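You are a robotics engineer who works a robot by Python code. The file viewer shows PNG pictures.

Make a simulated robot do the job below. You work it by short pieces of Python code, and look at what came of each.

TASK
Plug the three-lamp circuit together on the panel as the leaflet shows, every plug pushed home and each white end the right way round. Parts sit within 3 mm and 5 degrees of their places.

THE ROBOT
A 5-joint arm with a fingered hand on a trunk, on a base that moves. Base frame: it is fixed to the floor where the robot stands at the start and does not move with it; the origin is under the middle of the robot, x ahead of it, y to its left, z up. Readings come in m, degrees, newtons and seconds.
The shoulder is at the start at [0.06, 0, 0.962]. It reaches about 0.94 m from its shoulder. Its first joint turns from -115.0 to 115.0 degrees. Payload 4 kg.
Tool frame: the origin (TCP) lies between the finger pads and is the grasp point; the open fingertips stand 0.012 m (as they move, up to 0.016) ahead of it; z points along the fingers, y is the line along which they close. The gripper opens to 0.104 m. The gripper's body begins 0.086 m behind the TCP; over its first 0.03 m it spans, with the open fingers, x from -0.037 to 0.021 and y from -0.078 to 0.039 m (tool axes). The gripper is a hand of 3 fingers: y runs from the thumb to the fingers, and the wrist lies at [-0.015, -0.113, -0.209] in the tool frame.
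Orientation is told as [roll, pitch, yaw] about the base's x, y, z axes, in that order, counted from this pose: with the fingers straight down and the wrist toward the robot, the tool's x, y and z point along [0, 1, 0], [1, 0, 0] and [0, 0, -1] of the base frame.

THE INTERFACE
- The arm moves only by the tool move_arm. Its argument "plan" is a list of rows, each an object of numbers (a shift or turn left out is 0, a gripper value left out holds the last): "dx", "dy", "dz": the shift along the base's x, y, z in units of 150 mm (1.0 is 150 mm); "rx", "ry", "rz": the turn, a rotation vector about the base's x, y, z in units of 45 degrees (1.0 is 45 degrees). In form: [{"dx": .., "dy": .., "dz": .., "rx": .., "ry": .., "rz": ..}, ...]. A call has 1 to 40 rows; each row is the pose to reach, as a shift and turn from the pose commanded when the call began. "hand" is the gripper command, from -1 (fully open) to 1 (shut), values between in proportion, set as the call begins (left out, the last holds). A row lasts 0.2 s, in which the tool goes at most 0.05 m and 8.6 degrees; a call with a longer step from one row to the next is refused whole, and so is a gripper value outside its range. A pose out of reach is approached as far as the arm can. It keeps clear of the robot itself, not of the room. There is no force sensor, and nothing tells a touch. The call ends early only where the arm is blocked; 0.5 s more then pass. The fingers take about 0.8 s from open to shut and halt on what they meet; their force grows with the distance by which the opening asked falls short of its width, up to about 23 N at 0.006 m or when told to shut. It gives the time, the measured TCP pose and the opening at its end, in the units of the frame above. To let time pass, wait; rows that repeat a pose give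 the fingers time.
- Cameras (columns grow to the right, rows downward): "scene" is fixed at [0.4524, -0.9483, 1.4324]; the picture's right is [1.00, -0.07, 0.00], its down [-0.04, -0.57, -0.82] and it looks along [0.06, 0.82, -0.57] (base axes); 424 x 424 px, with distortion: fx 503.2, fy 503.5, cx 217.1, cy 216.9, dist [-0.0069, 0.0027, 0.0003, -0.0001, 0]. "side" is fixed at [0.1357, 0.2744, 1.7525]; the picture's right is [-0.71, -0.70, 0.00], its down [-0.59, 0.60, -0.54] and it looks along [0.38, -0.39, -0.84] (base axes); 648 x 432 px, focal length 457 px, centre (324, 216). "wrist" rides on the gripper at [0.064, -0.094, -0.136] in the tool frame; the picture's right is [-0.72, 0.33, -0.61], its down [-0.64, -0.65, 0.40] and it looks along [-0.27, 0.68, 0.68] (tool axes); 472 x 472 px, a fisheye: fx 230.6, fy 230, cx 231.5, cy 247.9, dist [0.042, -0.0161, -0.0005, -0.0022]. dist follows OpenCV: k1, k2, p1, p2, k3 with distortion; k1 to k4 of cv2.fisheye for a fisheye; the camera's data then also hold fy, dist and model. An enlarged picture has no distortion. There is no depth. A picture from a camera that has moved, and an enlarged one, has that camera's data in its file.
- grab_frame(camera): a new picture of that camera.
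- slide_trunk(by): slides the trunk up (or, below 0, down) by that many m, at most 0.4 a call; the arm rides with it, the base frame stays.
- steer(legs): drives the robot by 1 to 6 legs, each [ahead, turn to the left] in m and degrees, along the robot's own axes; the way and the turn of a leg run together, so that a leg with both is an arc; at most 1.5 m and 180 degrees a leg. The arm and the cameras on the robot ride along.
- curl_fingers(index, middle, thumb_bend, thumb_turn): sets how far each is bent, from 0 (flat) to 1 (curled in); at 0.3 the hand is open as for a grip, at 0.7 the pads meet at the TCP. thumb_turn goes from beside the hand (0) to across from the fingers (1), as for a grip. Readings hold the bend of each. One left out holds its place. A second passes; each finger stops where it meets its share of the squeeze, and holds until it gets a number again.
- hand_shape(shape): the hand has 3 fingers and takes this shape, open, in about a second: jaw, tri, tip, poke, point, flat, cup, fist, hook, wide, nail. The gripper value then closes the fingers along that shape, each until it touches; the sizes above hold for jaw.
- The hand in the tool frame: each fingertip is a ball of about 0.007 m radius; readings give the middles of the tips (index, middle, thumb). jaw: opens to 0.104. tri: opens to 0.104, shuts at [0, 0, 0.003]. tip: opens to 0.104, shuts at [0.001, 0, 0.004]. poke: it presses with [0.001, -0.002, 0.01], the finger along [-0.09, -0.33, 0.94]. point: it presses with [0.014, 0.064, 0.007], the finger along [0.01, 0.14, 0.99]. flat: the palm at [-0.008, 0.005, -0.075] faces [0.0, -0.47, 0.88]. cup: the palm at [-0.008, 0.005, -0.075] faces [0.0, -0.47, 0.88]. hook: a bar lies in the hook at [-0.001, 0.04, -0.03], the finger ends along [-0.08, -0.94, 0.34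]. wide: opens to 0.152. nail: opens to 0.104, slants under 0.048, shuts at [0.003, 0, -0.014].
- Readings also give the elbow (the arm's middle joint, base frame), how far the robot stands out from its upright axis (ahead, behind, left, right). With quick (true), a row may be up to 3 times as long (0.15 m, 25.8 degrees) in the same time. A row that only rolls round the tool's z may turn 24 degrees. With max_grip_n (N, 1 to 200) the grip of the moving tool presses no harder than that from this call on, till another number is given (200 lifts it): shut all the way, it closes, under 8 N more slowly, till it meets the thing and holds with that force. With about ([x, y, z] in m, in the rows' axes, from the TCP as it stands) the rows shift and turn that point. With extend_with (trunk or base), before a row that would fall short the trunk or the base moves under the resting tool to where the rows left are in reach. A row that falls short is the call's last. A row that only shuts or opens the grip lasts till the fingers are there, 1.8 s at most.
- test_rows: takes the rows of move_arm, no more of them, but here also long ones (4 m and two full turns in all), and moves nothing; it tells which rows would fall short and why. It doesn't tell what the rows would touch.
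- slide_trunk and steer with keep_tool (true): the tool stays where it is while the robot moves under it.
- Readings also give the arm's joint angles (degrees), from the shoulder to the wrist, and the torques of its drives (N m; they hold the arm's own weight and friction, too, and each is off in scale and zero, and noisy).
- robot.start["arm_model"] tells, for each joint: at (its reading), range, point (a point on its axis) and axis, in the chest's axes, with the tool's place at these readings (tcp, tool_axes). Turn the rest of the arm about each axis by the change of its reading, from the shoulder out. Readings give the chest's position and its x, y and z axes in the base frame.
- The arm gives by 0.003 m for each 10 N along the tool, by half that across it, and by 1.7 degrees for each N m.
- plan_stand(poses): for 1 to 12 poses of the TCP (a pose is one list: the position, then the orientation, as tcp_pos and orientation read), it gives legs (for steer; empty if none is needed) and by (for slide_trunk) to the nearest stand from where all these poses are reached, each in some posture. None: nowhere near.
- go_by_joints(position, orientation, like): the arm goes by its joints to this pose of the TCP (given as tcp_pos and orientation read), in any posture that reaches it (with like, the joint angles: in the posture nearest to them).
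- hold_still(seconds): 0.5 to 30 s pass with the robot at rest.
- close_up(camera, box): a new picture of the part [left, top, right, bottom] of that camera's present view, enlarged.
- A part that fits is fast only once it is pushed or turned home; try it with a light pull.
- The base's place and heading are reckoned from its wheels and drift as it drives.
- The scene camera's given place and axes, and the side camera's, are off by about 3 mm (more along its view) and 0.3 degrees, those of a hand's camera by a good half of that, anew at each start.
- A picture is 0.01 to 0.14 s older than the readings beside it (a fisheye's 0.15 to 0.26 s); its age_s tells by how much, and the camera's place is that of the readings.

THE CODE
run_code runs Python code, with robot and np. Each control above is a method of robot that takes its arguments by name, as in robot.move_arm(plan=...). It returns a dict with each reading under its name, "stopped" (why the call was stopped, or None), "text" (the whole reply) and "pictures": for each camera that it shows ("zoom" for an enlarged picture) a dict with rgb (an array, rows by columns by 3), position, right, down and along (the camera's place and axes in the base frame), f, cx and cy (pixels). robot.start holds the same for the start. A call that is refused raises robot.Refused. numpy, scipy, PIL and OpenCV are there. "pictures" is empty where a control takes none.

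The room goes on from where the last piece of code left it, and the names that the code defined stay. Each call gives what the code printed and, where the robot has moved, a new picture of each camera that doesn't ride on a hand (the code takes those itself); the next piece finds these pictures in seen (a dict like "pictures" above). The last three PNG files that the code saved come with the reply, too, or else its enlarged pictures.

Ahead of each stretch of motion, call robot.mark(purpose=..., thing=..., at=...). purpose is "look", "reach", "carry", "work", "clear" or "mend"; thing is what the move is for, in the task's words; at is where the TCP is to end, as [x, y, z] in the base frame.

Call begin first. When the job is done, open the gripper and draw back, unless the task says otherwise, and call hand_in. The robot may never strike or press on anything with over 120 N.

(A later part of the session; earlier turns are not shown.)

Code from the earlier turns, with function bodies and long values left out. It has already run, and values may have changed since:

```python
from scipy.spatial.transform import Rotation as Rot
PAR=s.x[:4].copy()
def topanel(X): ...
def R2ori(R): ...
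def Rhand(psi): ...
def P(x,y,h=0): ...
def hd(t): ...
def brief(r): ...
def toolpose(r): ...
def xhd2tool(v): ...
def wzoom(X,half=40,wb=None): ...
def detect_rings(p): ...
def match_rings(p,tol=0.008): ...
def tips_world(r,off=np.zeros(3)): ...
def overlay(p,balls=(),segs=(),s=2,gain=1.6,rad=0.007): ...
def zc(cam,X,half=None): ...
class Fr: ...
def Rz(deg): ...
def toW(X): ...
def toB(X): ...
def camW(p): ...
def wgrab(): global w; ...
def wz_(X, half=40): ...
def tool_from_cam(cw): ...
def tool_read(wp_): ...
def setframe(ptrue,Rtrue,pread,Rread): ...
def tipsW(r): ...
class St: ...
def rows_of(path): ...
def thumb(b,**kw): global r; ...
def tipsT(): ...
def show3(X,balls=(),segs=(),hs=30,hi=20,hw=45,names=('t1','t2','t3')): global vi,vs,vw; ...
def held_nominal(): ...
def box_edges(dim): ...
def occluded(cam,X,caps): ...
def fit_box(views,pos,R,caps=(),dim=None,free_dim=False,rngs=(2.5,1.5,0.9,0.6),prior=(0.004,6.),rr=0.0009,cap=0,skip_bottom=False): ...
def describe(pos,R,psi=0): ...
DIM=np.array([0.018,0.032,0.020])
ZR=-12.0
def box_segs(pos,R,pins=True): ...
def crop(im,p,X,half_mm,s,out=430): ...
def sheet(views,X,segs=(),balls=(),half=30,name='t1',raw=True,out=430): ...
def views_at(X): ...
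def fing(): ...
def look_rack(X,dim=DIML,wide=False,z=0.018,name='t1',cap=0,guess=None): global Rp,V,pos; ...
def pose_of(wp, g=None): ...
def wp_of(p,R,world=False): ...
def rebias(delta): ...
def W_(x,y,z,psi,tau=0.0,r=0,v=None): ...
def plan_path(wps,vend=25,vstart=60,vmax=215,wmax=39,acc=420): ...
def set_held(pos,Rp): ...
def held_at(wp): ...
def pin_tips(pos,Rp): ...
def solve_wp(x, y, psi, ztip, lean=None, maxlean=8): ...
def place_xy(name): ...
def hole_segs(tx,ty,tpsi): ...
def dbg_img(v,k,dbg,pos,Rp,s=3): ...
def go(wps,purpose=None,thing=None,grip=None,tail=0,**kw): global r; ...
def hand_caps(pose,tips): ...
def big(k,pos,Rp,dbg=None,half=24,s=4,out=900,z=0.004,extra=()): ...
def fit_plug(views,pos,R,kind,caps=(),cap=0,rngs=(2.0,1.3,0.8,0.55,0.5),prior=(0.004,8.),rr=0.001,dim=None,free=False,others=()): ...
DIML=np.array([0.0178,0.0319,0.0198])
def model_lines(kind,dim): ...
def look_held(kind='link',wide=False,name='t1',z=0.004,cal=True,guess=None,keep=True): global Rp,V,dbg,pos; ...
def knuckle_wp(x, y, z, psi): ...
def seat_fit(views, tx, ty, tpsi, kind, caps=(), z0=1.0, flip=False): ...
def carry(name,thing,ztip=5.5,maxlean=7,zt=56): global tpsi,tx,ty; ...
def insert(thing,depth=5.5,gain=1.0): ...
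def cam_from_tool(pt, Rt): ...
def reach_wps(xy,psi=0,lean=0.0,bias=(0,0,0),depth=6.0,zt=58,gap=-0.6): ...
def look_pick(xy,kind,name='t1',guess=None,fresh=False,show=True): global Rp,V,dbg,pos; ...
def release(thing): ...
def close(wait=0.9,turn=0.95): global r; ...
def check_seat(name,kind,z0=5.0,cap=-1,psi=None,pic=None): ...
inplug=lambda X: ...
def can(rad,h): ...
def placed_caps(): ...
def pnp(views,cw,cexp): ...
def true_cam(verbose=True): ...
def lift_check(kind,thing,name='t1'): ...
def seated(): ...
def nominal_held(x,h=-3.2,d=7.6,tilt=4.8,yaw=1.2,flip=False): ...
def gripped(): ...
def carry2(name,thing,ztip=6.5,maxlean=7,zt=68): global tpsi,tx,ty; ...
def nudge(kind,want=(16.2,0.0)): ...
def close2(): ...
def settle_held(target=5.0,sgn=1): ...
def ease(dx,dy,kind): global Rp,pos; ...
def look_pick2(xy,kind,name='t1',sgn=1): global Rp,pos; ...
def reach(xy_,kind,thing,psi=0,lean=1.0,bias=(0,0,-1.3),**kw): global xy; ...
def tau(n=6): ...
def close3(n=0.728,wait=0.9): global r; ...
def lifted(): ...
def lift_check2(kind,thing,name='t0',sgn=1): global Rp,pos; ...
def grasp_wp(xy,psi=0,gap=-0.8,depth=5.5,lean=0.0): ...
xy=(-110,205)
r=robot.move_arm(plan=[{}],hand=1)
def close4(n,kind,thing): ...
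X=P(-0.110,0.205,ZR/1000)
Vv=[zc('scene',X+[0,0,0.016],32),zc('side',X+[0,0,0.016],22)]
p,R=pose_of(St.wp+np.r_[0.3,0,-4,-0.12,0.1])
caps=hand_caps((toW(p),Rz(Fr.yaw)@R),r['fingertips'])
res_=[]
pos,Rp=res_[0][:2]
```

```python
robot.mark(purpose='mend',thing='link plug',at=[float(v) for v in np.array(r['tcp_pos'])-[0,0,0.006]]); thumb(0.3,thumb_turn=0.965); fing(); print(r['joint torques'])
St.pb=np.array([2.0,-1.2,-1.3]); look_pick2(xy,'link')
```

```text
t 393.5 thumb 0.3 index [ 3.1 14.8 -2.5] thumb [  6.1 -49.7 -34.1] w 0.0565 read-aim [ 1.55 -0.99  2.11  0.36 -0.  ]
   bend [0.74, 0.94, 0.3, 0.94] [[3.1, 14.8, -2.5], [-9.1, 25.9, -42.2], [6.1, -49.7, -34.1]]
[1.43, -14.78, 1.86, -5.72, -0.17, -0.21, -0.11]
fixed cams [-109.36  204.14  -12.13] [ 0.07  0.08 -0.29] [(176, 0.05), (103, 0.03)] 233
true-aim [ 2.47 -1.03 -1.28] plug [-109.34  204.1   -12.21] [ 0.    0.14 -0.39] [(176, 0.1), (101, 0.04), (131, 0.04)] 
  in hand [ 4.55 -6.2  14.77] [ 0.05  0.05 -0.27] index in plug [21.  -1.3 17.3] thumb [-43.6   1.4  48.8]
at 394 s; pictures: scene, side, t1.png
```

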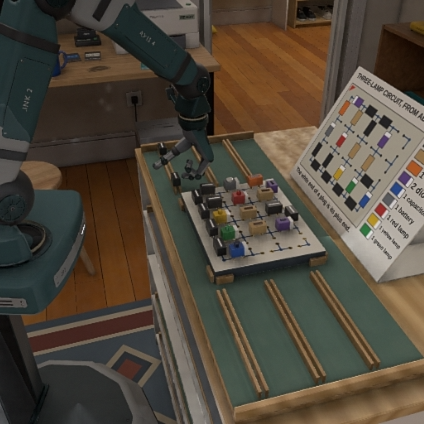

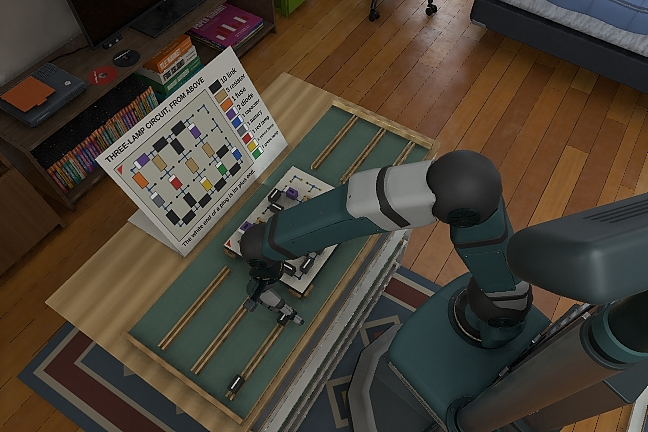

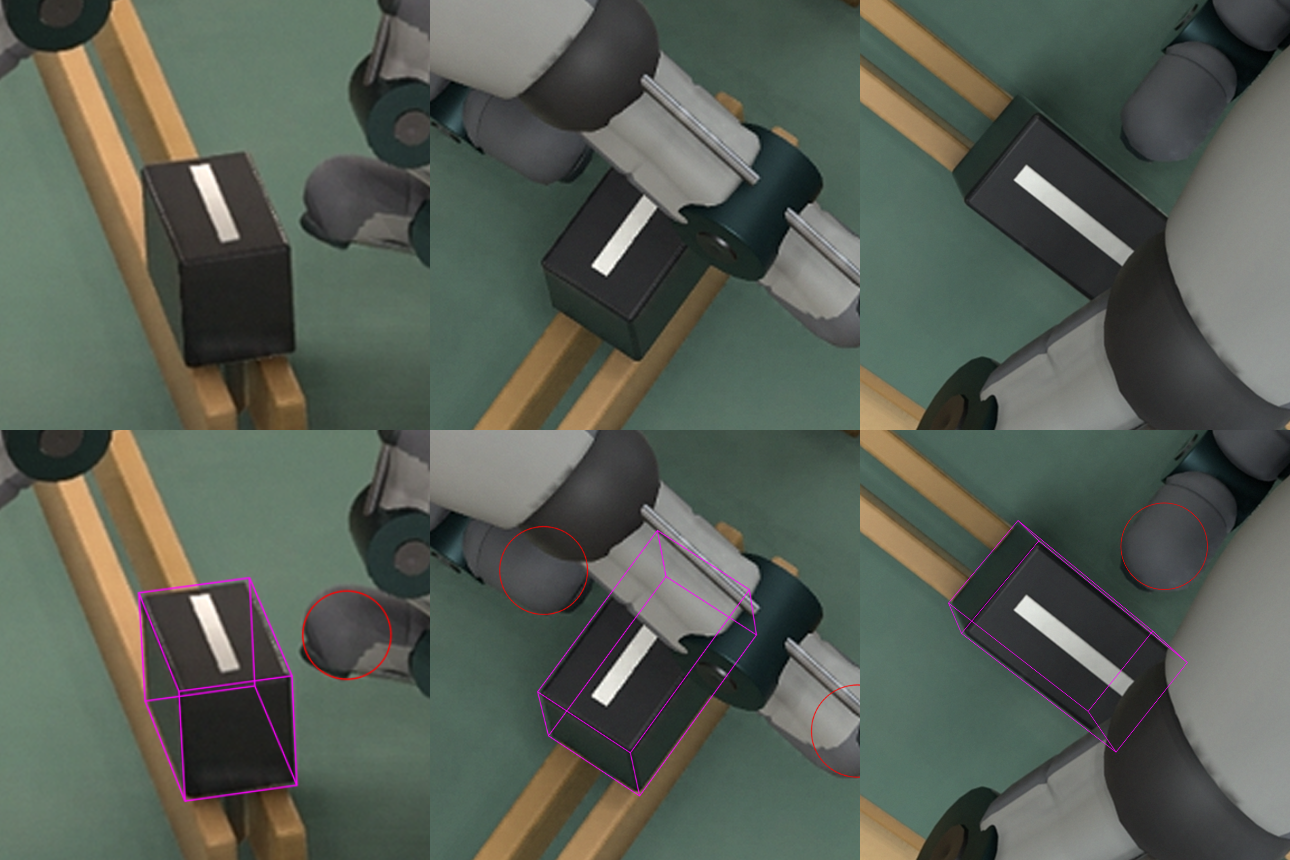

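```python
xy=(-109.3,204.1); a0=St.wp.copy()
go([W_(*(a0+[-1.5,0.8,-3.6,0,0]),r=2,v=25),W_(*(a0+[-5.2,0.8,-3.6,0,0]),v=15)],vstart=10,vend=10,tail=1); fing()
look_pick2(xy,'link',name='t2')
i0=hd(r['fingertips'])[0]*1000; t0_=np.array(r['joint torques'])
thumb(0.744,thumb_turn=0.965); fing(); print((np.array(r['joint torques'])-t0_).round(2)); look_pick2(xy,'link')
```

```text
t 394.4 4 rows; aim [-118.5  206.4    2.7    0.     0. ] read-aim [-0.1  -1.33  1.12  0.3  -0.04] tau [0.95, -15.28, 1.77, -5.69, -0.21, -0.15, -0.06] chestz 0.9655
   bend [0.74, 0.94, 0.33, 0.95] [[3.1, 14.8, -2.5], [-9.1, 25.9, -42.2], [6.1, -49.7, -34.1]]
fixed cams [-111.    204.25  -11.98] [ 0.06 -2.1   0.2 ] [(176, 0.07), (99, 0.03)] 219
true-aim [ 0.93 -1.07 -1.29] plug [-111.09  204.26  -11.89] [-0.11 -1.87 -0.01] [(176, 0.04), (93, 0.03), (110, 0.05)] 
  in hand [ 3.95 -1.21 10.83] [-0.07 -1.96  0.1 ] index in plug [16.4 -0.9 12.8] thumb [-46.9   2.2  46.5]
t 395.7 thumb 0.744 index [ 3.1 16.5 -0.8] thumb [  3.7 -15.   -5. ] w 0.0166 read-aim [-1.3  -1.67  3.    0.14 -0.25]
   bend [0.73, 0.94, 0.7, 1.0] [[3.1, 16.5, -0.8], [-9.1, 25.9, -42.2], [3.7, -15.0, -5.0]]
[ 1.16  2.57 -0.22  0.56  0.04 -0.68  0.02]
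fixed cams [-110.41  204.24  -11.94] [ 0.12  2.2  -0.44] [(108, 0.08), (78, 0.04)] 142
true-aim [ 1.04 -0.95 -1.28] plug [-110.37  204.15  -12.02] [-0.3   2.02 -0.76] [(108, 0.11), (74, 0.05), (87, 0.09)] 
  in hand [ 3.72 -0.61 10.97] [-0.26  1.94 -0.64] index in plug [16.7 -0.5 12.4] thumb [-15.   -0.3  15.4]
at 396 s; pictures: scene, side, t2.png, t1.png
```

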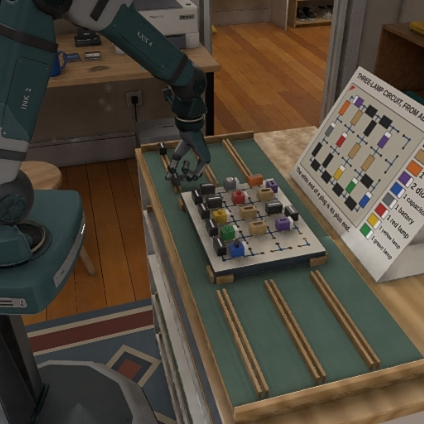

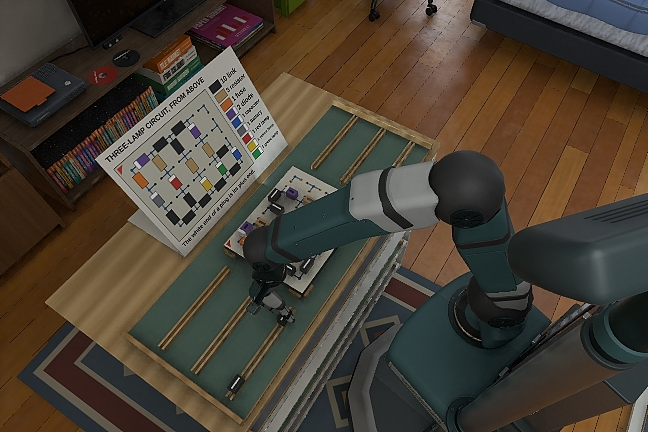

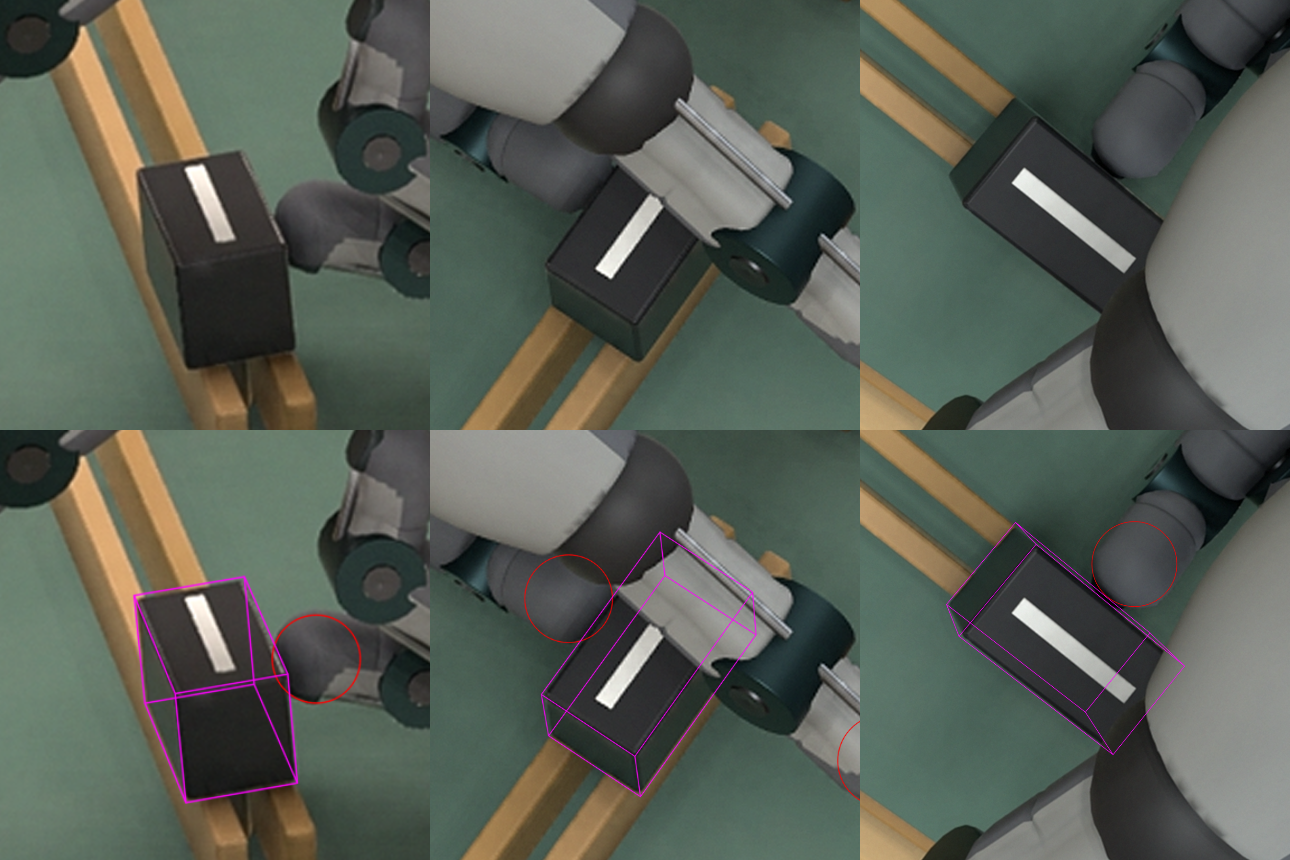

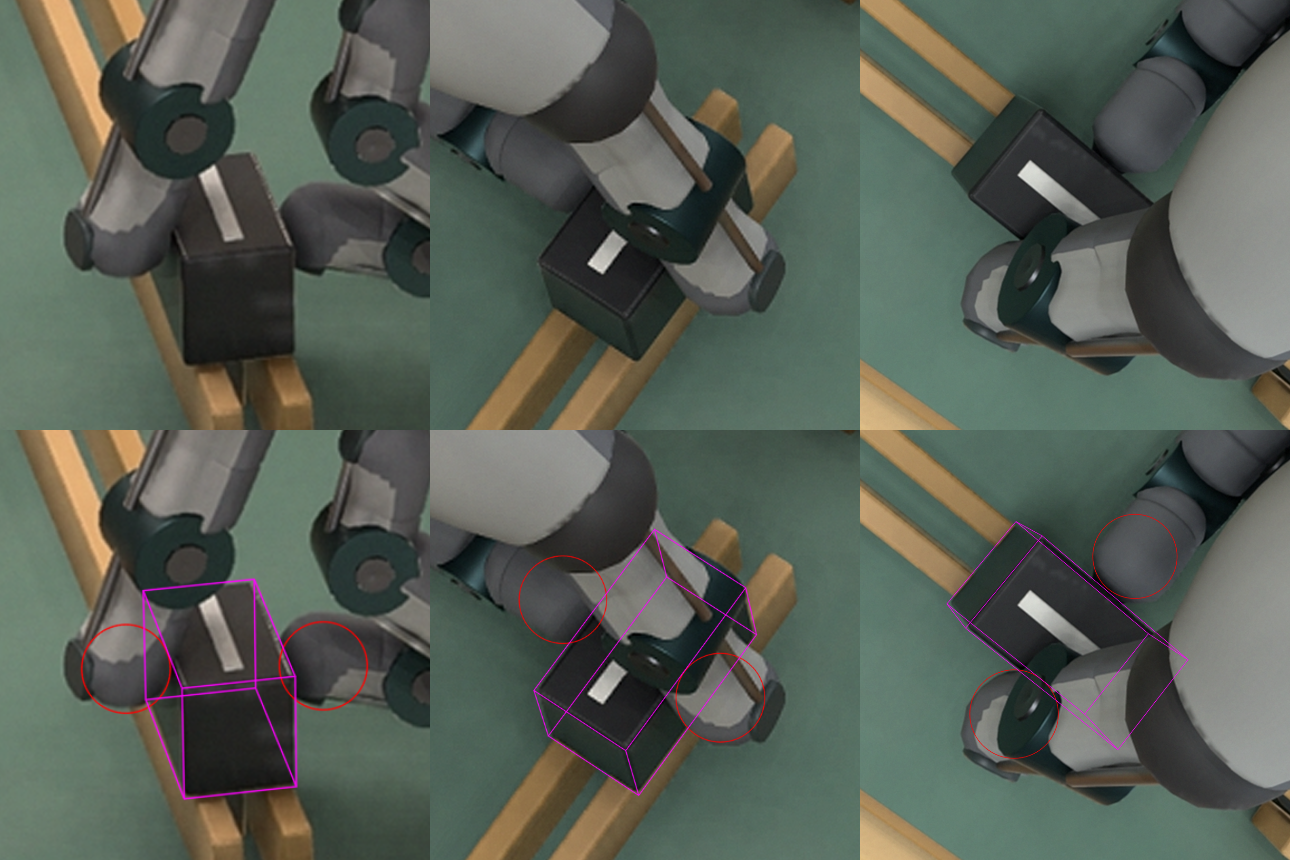

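```python
def lift_check3(kind,thing,name='t0',dx=0.0,dz=13):
    global pos,Rp
    p0_=pos.copy()
    go([W_(*(St.wp+[dx,0,dz,0,0]),v=25)],purpose='carry',thing=thing,vstart=10,vend=20,tail=2); fing()
    Vv=[zc('scene',p0_+[0,0,0.018],32),zc('side',p0_+[0,0,0.018],22)]
    p,R=pose_of(St.wp+np.r_[St.pb[:2],-1.3,-0.12,0.1]); caps=hand_caps((toW(p),Rz(Fr.yaw)@R),r['fingertips']); best=None
    for dz_,tl,dx_ in [(0,0,0)]+[(a_,b_,c_) for a_ in (2,5,8,11) for b_ in (1,6,11) for c_ in (0,1.5)]:
        R1=Rz(PAR[3])@Rot.from_euler('y',tl,degrees=True).as_matrix(); p1=p0_+Rz(PAR[3])@[dx_/1000,0,dz_/1000]
        o=fit_plug(Vv,p1,R1,kind,caps,dim=DIML if kind=='link' else DIM,prior=(0.002,4),rngs=(1.6,1.0,0.55))
        if best is None or o[4][4]>best[4][4]: best=o
    print('fixed cams',*[a_.round(2) for a_ in describe(best[0],best[1])],best[3],round(best[4][4]))
    look_pick(xy,kind,name=name,guess=(best[0],best[1]),fresh=True)
lift_check3('link','link plug',dx=1.0)
```

```text
t 397.0 5 rows; aim [-117.5  206.4   15.7    0.     0. ] read-aim [-0.95 -2.07 -1.9   0.26 -0.09] tau [2.18, -17.48, 1.78, -8.63, -0.2, -0.67, 0.08] chestz 0.9663
   bend [0.7, 0.94, 0.7, 0.99] [[2.4, 18.2, 4.6], [-9.1, 25.9, -42.2], [5.7, -8.9, -1.7]]
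fixed cams [-108.34  204.56   -9.28] [-4.9  14.14 -0.3 ] [(119, 0.06), (82, 0.03)] 152
true-aim [ 0.23  0.03 -1.31] plug [-108.44  204.62   -9.17] [-4.79 14.47 -0.38] [(123, 0.1), (79, 0.04), (51, 0.06)] 
  in hand [ 3.23  1.15 21.09] [-4.76 14.38 -0.26] index in plug [12.4 -2.3 20.1] thumb [-15.4   0.6  19.7]
at 397 s; pictures: scene, side, t0.png
```

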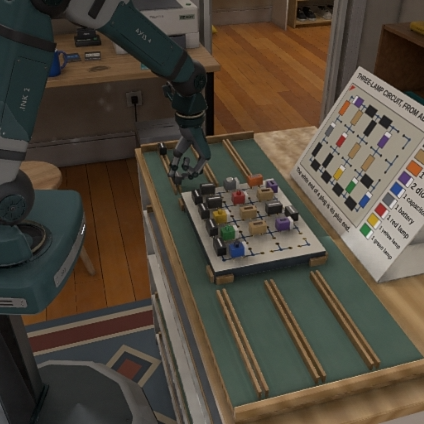

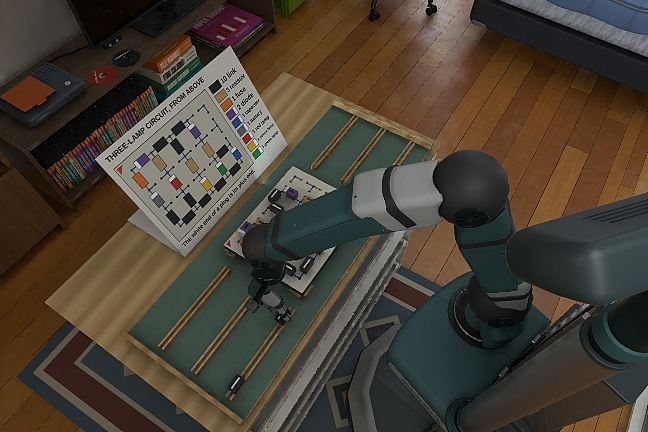

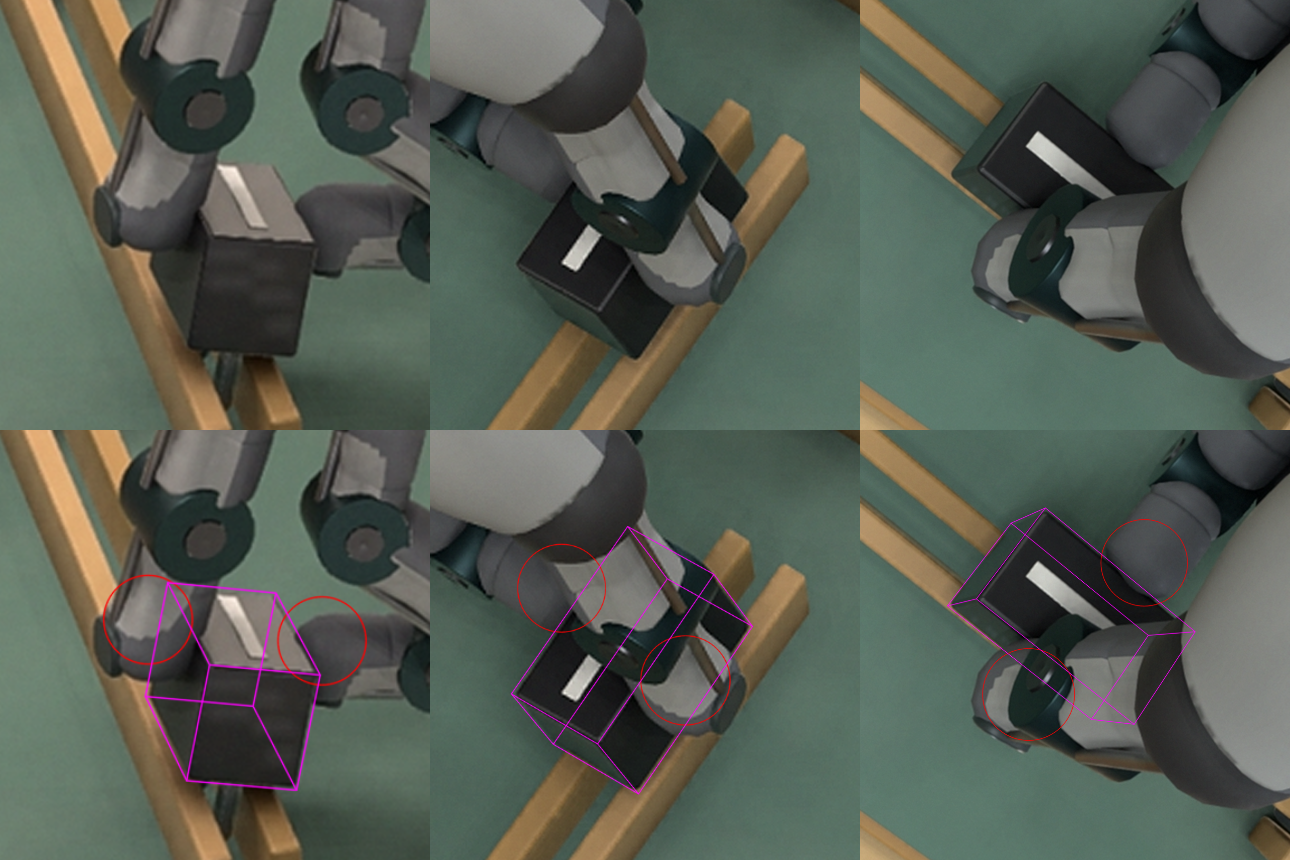

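```python
piv=xhd2tool(np.array([3.2,0.4,21.0])/1000)[0]
def piv_at(wp):
    p,R=pose_of(wp); return topanel(toW(p+R@piv))[0]*1000
a0=St.wp.copy(); c0=piv_at(a0); print(c0)
def keep(lean,shift):
    wp=a0.copy(); wp[4]=lean
    for _ in range(3): wp[:3]+=c0+shift-piv_at(wp)
    return wp
w1=keep(-6,np.array([-0.8,0,-1.5])); w2=keep(-12,np.array([-1.5,0,-0.5])); w3=keep(-12,np.array([-1.5,0,5.0])); print(w1,w2,w3)
p0_=pos.copy()
go([W_(*w1,r=1,v=50),W_(*w2,r=2,v=50),W_(*w3,v=20)],vstart=15,vend=15,tail=2); fing()
Vv=[zc('scene',p0_+[0,0,0.018],32),zc('side',p0_+[0,0,0.018],22)]
St.pb=np.array([2.0,-1.0,-1.3]); p,R=pose_of(St.wp+np.r_[St.pb,-0.12,0.1]); caps=hand_caps((toW(p),Rz(Fr.yaw)@R),r['fingertips']); res_=[]
for dz in (0,3,6,9,12):
  for dx in (-1.5,0,1.5):
    for tl in (0,5,10):
        R1=Rz(PAR[3])@Rot.from_euler('y',tl,degrees=True).as_matrix(); p1=P((-110+dx)/1000,0.2045,(ZR+dz)/1000)
        res_.append(fit_plug(Vv,p1,R1,'link',caps,dim=DIML,prior=(0.002,4),rngs=(1.6,1.0,0.55)))
res_.sort(key=lambda o:-o[4][4]); o=res_[0]; print(*[a_.round(2) for a_ in describe(o[0],o[1])],o[3],round(o[4][4]))
look_pick(xy,'link',name='t0',guess=o[:2],fresh=True)
```

```text
[-109.3865  204.6      -7.7578]
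[-120.4411  205.2951   13.4459    0.       -6.    ] [-123.2084  204.2309   13.4017    0.      -12.    ] [-123.2084  204.2309   18.9017    0.      -12.    ]
t 399.5 11 rows; aim [-123.2  204.2   18.9    0.   -12. ] read-aim [ 0.24 -0.85  0.01  0.36 -0.26] tau [1.02, -12.57, 1.48, -6.39, -0.22, -0.17, -0.04] chestz 0.9661
   bend [0.7, 0.94, 0.7, 0.98] [[2.0, 19.5, 6.0], [-9.1, 25.9, -42.2], [7.7, -8.5, -1.4]]
[-108.63  204.64   -2.56] [ 0.79  7.75 -5.65] [(119, 0.04), (71, 0.04)] 163
true-aim [ 1.92 -1.17 -1.3 ] plug [-108.65  204.61   -2.61] [ 0.6   7.79 -5.71] [(118, 0.04), (73, 0.04), (63, 0.02)] 
  in hand [ 4.56  0.99 19.74] [-5.34 18.11 -6.01] index in plug [13.6 -2.4 18.6] thumb [-15.8  -0.   17.2]
at 400 s; pictures: scene, side, t0.png
```

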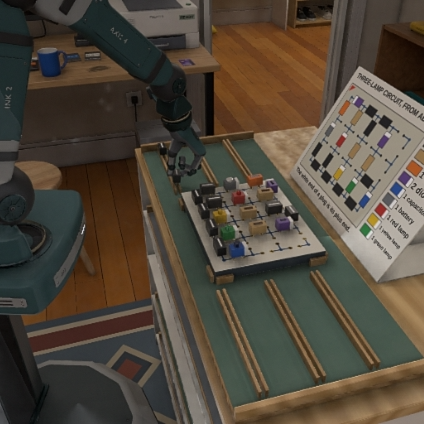

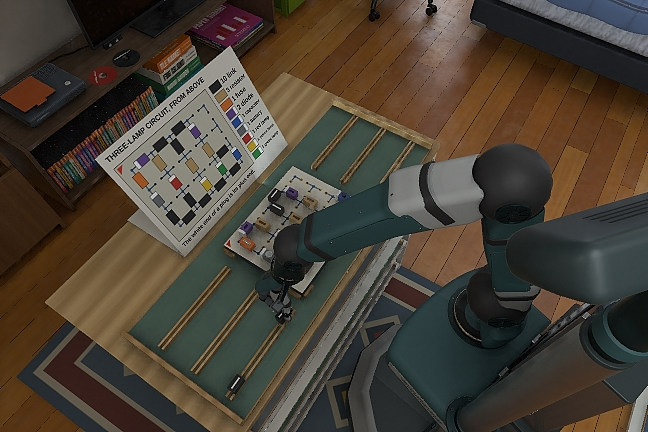

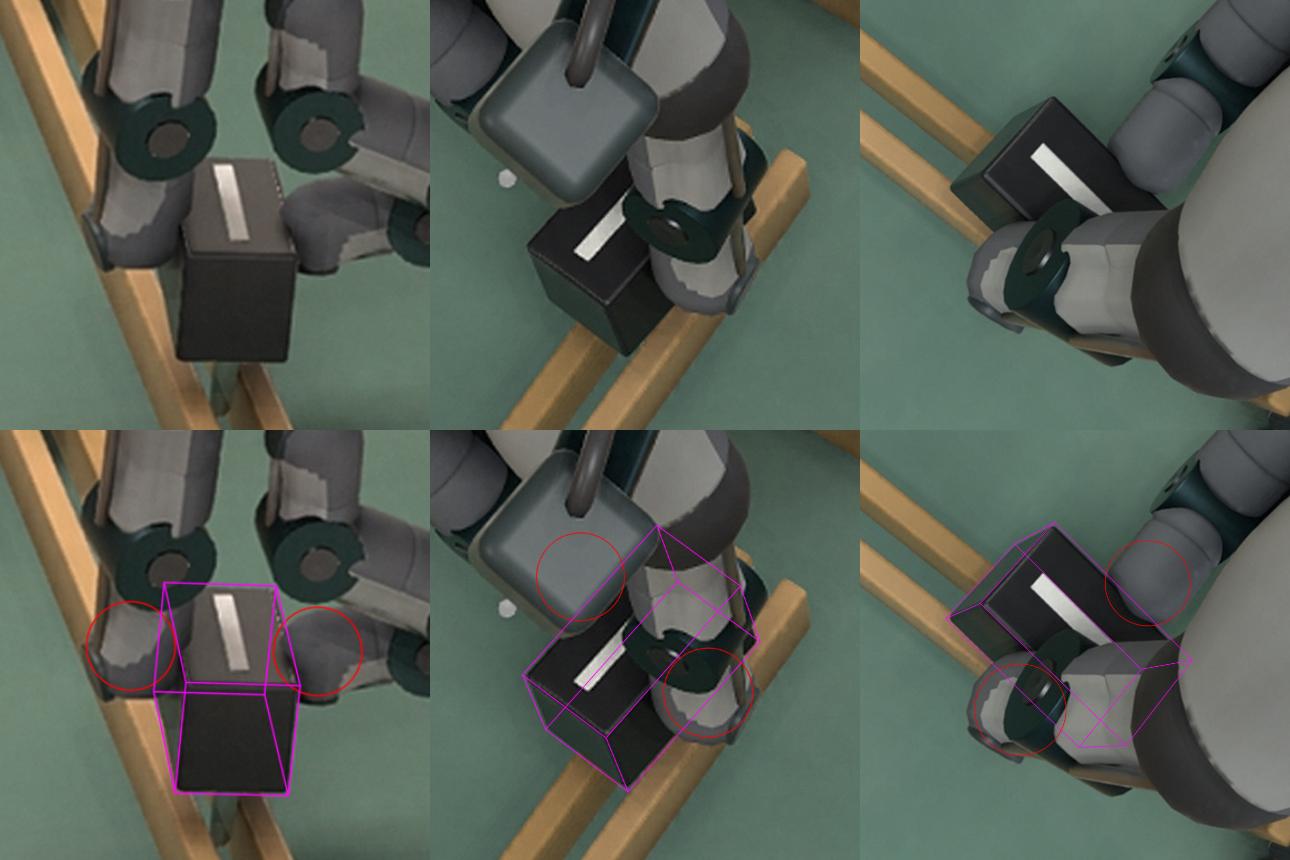

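```python
set_held(pos,Rp); inh0=St.inh.copy()
a0=St.wp.copy(); c0=pin_tips(*held_at(a0)).mean(0)
wp=a0+[0,0,0,5.0,-4.0]
for _ in range(3): wp[:3]+=c0+[0.3,0,0]-pin_tips(*held_at(wp)).mean(0)
print(wp,describe(*held_at(wp+np.r_[St.pb,0,0])))
go([W_(*wp,v=45)],vstart=15,vend=15,tail=3); fing()
look_pick(xy,'link',name='t0',guess=held_at(wp+np.r_[St.pb,0,0]),fresh=False)
```

```text
[-125.0114  202.7442   18.0124    5.      -16.    ] (array([-109.2128,  204.5656,   -2.4969]), array([ 1.2925,  3.679 , -0.6595]))
t 401.2 8 rows; aim [-125.   202.7   18.     5.   -16. ] read-aim [ 2.61 -2.51  0.51  0.07  0.1 ] tau [0.99, -11.28, 1.79, -5.96, -0.24, -0.33, -0.02] chestz 0.9661
   bend [0.7, 0.94, 0.7, 0.97] [[2.0, 19.5, 6.0], [-9.1, 25.9, -42.2], [9.9, -7.8, -0.6]]
true-aim [ 2.9  -1.27 -1.31] plug [-108.93  205.15   -1.35] [ 0.87  6.01 -5.98] [(112, 0.04), (62, 0.02), (55, 0.03)] 
  in hand [ 5.47  0.69 18.54] [ -6.3   20.05 -11.27] index in plug [13.9 -1.9 18. ] thumb [-15.1   0.2  15.2]
at 401 s; pictures: scene, side, t0.png
```

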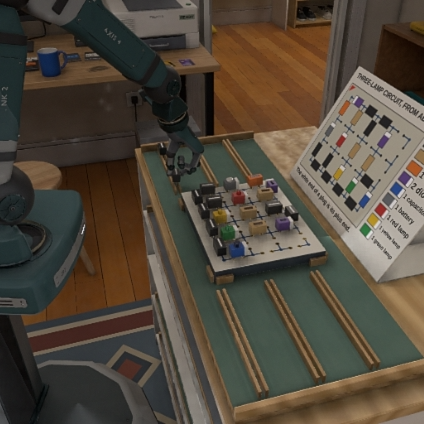

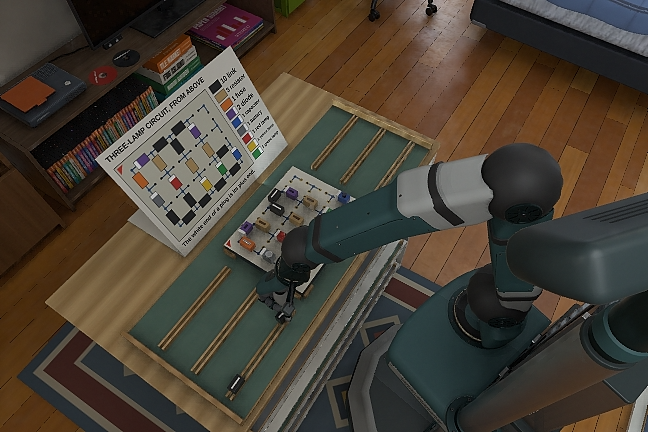

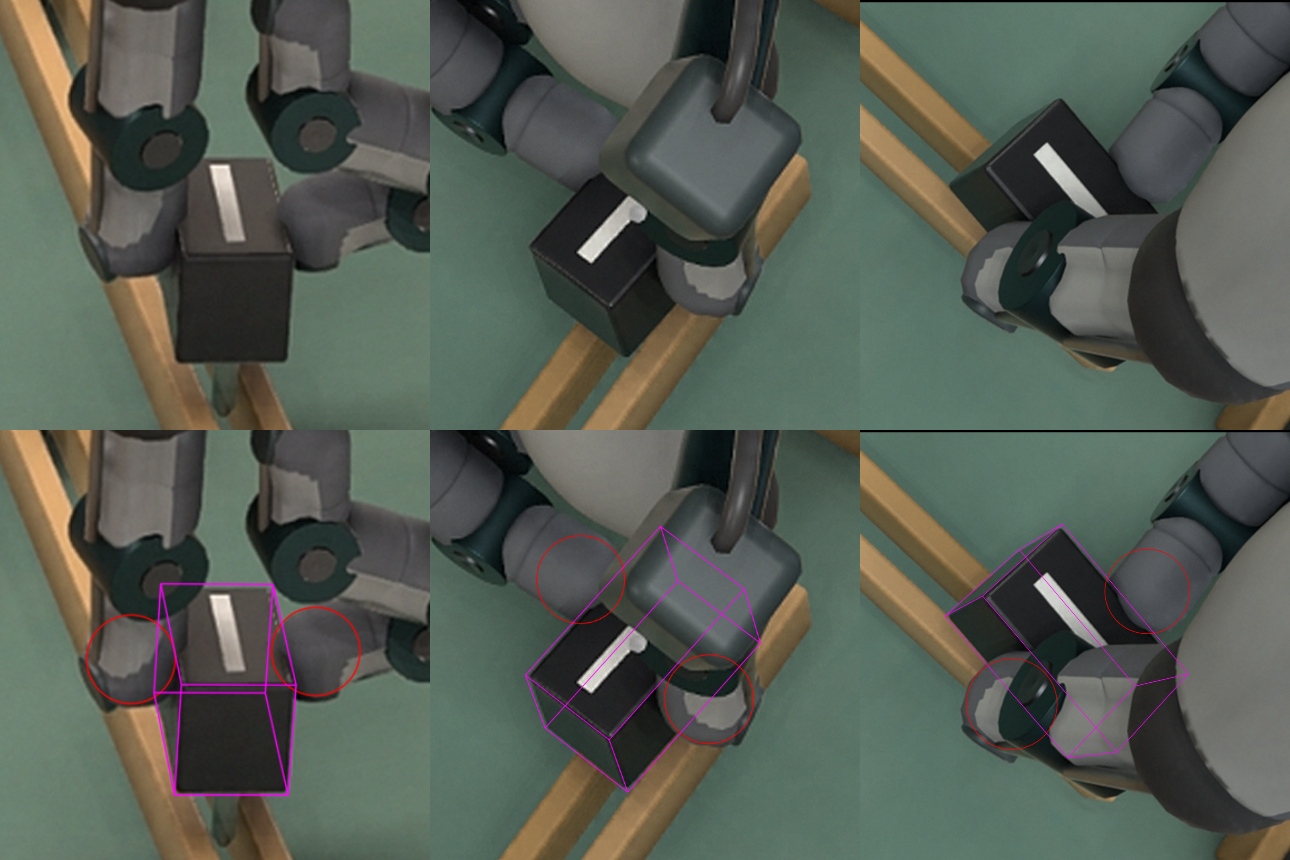

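```python
set_held(pos,Rp); a0=St.wp.copy(); c0=pin_tips(*held_at(a0)).mean(0)
wp=a0+[0,0,0,-3.0,0]
for _ in range(3): wp[:3]+=c0+[-0.2,0,-8.5]-pin_tips(*held_at(wp)).mean(0)
robot.mark(purpose='mend',thing='link plug',at=[float(round(v,4)) for v in pose_of(wp)[0]])
go([W_(*wp,v=20)],vstart=10,vend=10,tail=1); fing()
Vv=[zc('scene',pos+[0,0,0.008],32),zc('side',pos+[0,0,0.008],22)]
g=held_at(wp+np.r_[St.pb,0,0]); o=fit_plug(Vv,g[0],Rp,'link',(),dim=DIML,prior=(0.003,5),rngs=(3,2,1.3,0.8,0.55)); d_=describe(o[0],o[1]); print(d_,o[3])
sheet(Vv,o[0]+[0,0,0.010],box_segs(o[0],o[1]),[],half=34,name='t1')
```

```text
t 402.7 6 rows; aim [-125.2  203.     9.5    2.   -16. ] read-aim [ 2.27 -1.14  1.48  0.11  0.16] tau [1.08, -9.99, 1.3, -4.06, -0.2, -0.05, -0.03] chestz 0.9662
   bend [0.7, 0.94, 0.7, 0.97] [[2.0, 20.4, 4.8], [-9.1, 25.9, -42.2], [9.2, -7.6, -1.1]]
(array([-109.2448,  204.6633,   -8.6174]), array([ 0.793 ,  5.3637, -4.1609])) [(153, 0.06), (108, 0.05)]
at 403 s; pictures: scene, side, t1.png
```

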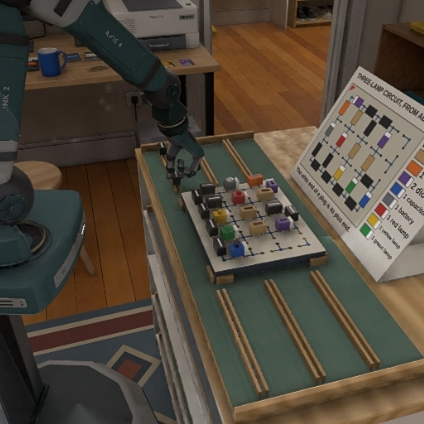

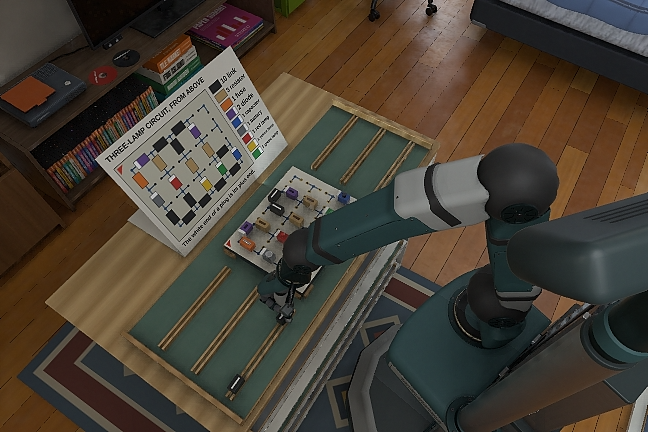

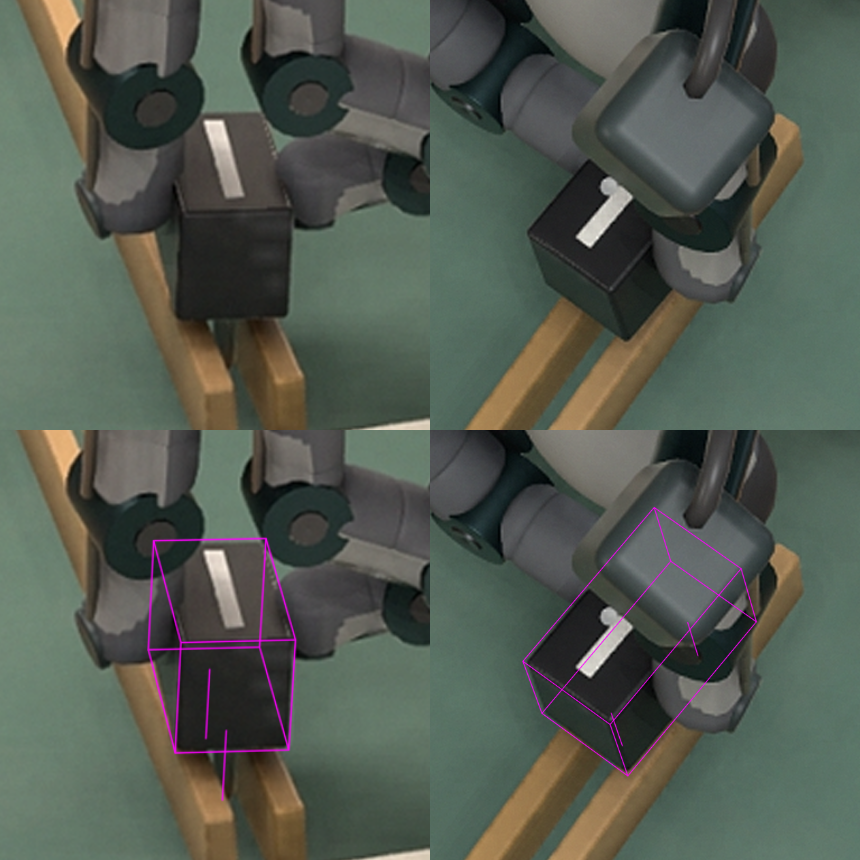

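```python
thumb(0.3,thumb_turn=0.965); a0=St.wp.copy()
go([W_(*(a0+[3,0,3,0,0]),r=2),W_(a0[0]+6,a0[1],35,a0[3],a0[4],r=12),W_(-110,205,66,0,0)],vstart=30,vend=30)
def reset_hand(top):
    global r
    r=robot.hand_shape(shape='nail')
    path=plan_path([W_(*top,v=25)],vstart=10,vend=10); p,R=pose_of(path[-1])
    r=robot.move_arm(plan=rows_of(path),hand=0.75,max_grip_n=200); St.p,St.R,St.wp=p,R,path[-1].copy(); print(r['clock'],r['grip_width'])
    r=robot.move_arm(plan=[{}],hand=1,max_grip_n=8); print(r['clock'],r['grip_width']); fing()
    thumb(0.3,thumb_turn=0.965); fing()
reset_hand([-110,205,52,0,0])
X=P(-0.110,0.2045,ZR/1000); Vv=[zc('scene',X+[0,0,0.012],32),zc('side',X+[0,0,0.012],22)]
o=fit_plug(Vv,X,Rz(PAR[3]),'link',(),dim=DIML,prior=(0.002,3),rngs=(2,1.3,0.8,0.55)); d_=describe(o[0],o[1]); print(d_,o[3])
sheet(Vv,o[0]+[0,0,0.010],box_segs(o[0],o[1]),[],half=34,name='t1')
```

```text
t 404.0 thumb 0.3 index [ 2.  19.7  3.9] thumb [  5.9 -48.7 -34.4] w 0.0636 read-aim [ 0.32 -0.21  0.38  0.11  0.16]
t 405.7 6 rows; aim [-110.  205.   66.    0.    0.] read-aim [ 0.46 -0.79  2.26 -0.02  0.25] tau [0.82, -14.98, 1.7, -6.58, -0.22, -0.32, -0.04] chestz 0.9661
407.8 0.033
409.1 0.0
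   bend [0.76, 0.93, 0.5, 1.0] [[4.0, 10.9, -7.5], [-9.7, 25.2, -40.1], [2.6, 1.4, -16.7]]
t 410.4 thumb 0.3 index [  3.6  10.9 -10.2] thumb [  5.9 -14.6 -15.2] w 0.0116 read-aim [ 0.73 -0.45  1.75 -0.04 -0.  ]
   bend [0.77, 0.93, 0.53, 1.0] [[3.6, 10.9, -10.2], [-9.7, 25.2, -40.1], [5.9, -14.6, -15.2]]
(array([-110.4647,  204.21  ,  -12.1536]), array([ 0.0067,  0.0843, -3.0192])) [(176, 0.05), (170, 0.01)]
at 410 s; pictures: scene, side, t1.png
```

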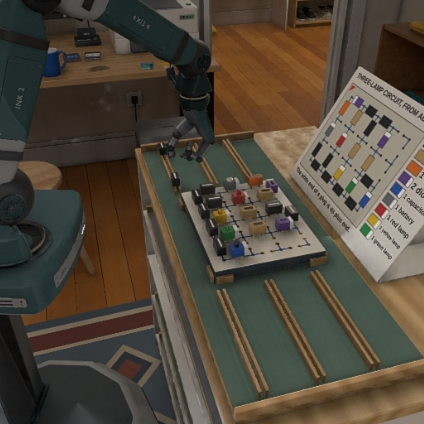

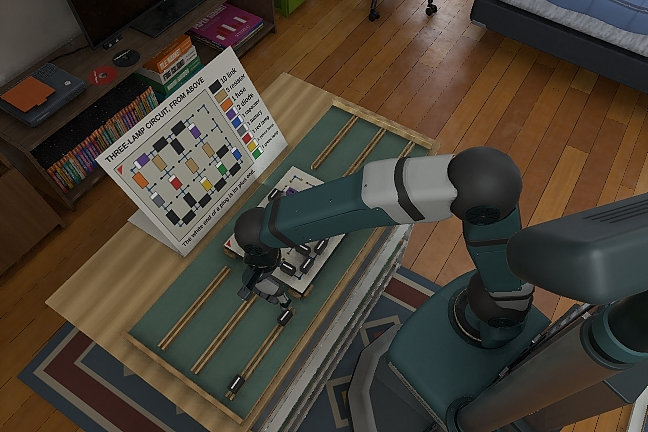

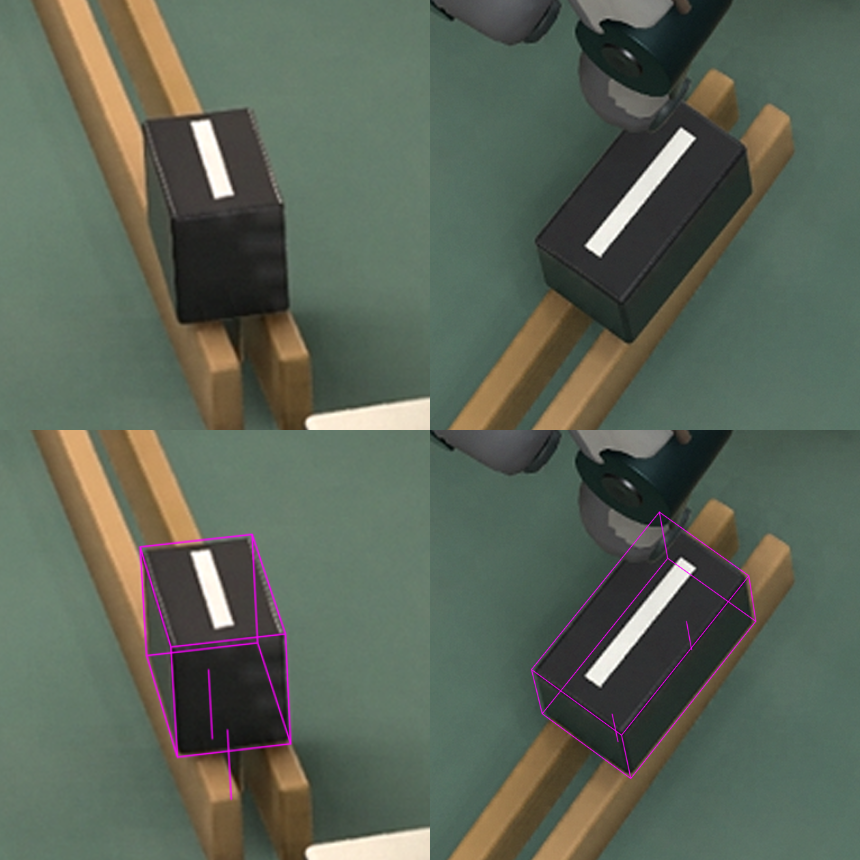

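```python
xy=(-110.45,204.2); bias=np.array([1.9,-1.1,-1.3]); gw=grasp_wp(xy,0,gap=-0.6,depth=5.8)-np.r_[bias,0,0]; gw[1]-=1.0; St.pb=bias.copy(); print(gw)
robot.mark(purpose='reach',thing='link plug',at=[float(round(v,4)) for v in pose_of(gw)[0]])
go([W_(gw[0]+4,gw[1],28,0,0,r=10,v=50),W_(gw[0]+4,gw[1],gw[2],0,0,r=3,v=60),W_(*gw,v=15)],grip=15,vstart=20,vend=10,tail=2); fing()
look_pick2(xy,'link')
```

```text
[-115.0731  204.3      -4.1752    0.        0.    ]
t 412.4 9 rows; aim [-115.1  204.3   -4.2    0.     0. ] read-aim [-0.3  -1.5   0.83 -0.04 -0.  ] tau [1.49, -15.74, 1.43, -5.61, -0.22, -0.24, -0.1] chestz 0.9661
   bend [0.77, 0.93, 0.34, 0.96] [[3.6, 10.9, -10.2], [-9.7, 25.2, -40.1], [6.2, -49.3, -34.0]]
fixed cams [-111.04  204.46  -11.38] [ 0.09 -6.77 -0.47] [(176, 0.1), (99, 0.05)] 202
true-aim [ 0.41 -0.8  -1.38] plug [-111.01  204.51  -11.21] [-0.02 -8.83 -0.61] [(176, 0.18), (98, 0.08), (111, 0.06)] 
  in hand [ 6.02 -4.04  3.15] [ 0.04 -8.92 -0.49] index in plug [16.9 -2.3 10.8] thumb [-38.9  -0.2  43.7]
at 412 s; pictures: scene, side, t1.png
```

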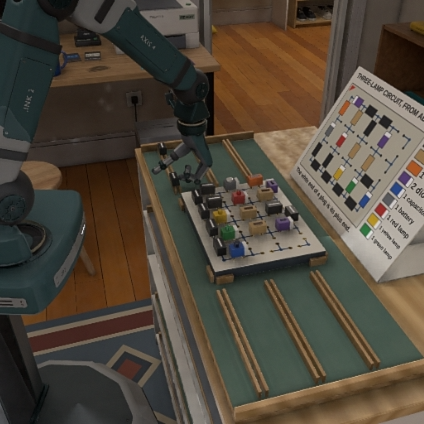

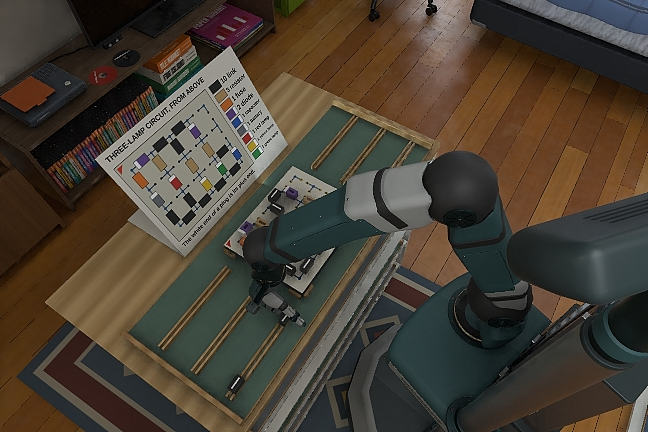

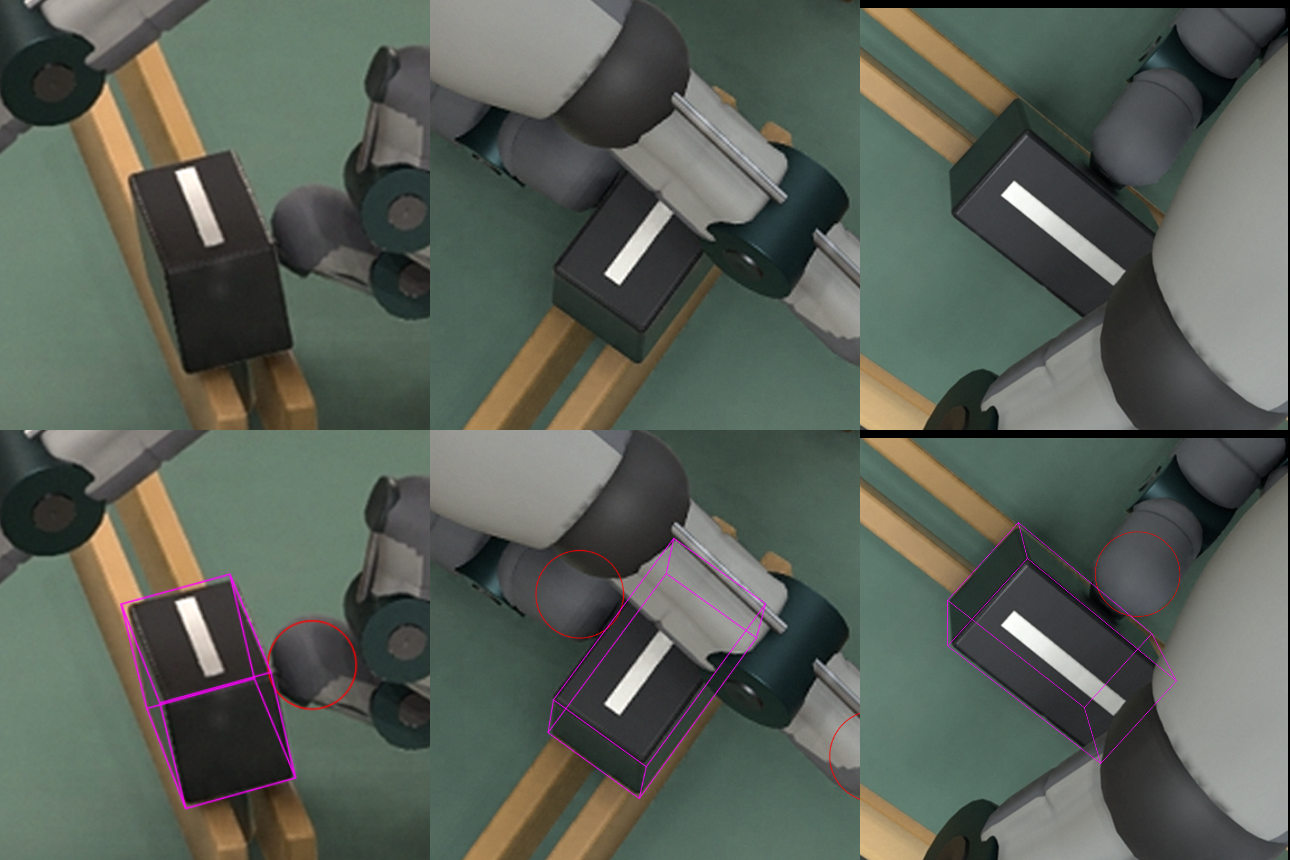

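```python
ease(1.9,1.2,'link'); t0_=np.array(r['joint torques']); look_pick2(xy,'link',name='t2')
thumb(0.719,thumb_turn=0.965); fing(); print((np.array(r['joint torques'])-t0_).round(2)); look_pick2(xy,'link')
```

```text
t 413.0 2 rows; aim [-113.2  205.5   -4.2    0.     0. ] read-aim [-0.22 -1.09  0.53 -0.04 -0.  ] tau [1.19, -14.68, 1.59, -6.11, -0.18, -0.2, -0.09] chestz 0.9661
(array([-110.9709,  204.6034,  -12.1363]), array([-0.0158,  0.0866,  0.1024])) [(166, 0.06), (91, 0.04)]
fixed cams [-110.92  204.57  -12.2 ] [0.01 0.1  0.28] [(174, 0.05), (90, 0.04)] 217
true-aim [ 0.73 -1.03 -1.29] plug [-110.99  204.6   -12.16] [-0.08  0.19  0.08] [(176, 0.04), (91, 0.04), (116, 0.04)] 
  in hand [ 5.14 -6.23  4.19] [-0.03  0.1   0.2 ] index in plug [17.1 -1.6 14.4] thumb [-43.1   1.2  38.1]
t 414.3 thumb 0.719 index [ 4.2 10.4 -9.2] thumb [  1.6 -22.5  -9.8] w 0.0197 read-aim [-0.03 -1.14  1.92 -0.   -0.13]
   bend [0.77, 0.93, 0.69, 1.0] [[4.2, 10.4, -9.2], [-9.7, 25.2, -40.1], [1.6, -22.5, -9.8]]
[ 0.74  0.64 -0.04  0.59 -0.01 -0.46  0.01]
fixed cams [-110.09  204.74  -12.14] [ 0.12  0.86 -0.39] [(92, 0.07), (70, 0.04)] 136
true-aim [ 0.95 -0.86 -1.29] plug [-110.14  204.72  -12.11] [-0.2   1.01 -0.61] [(92, 0.04), (70, 0.04), (86, 0.03)] 
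  in hand [ 5.09 -5.61  4.14] [-0.15  0.93 -0.49] index in plug [15.8 -0.8 13.6] thumb [-17.1  -3.7  13.7]
at 414 s; pictures: scene, side, t2.png, t1.png
```

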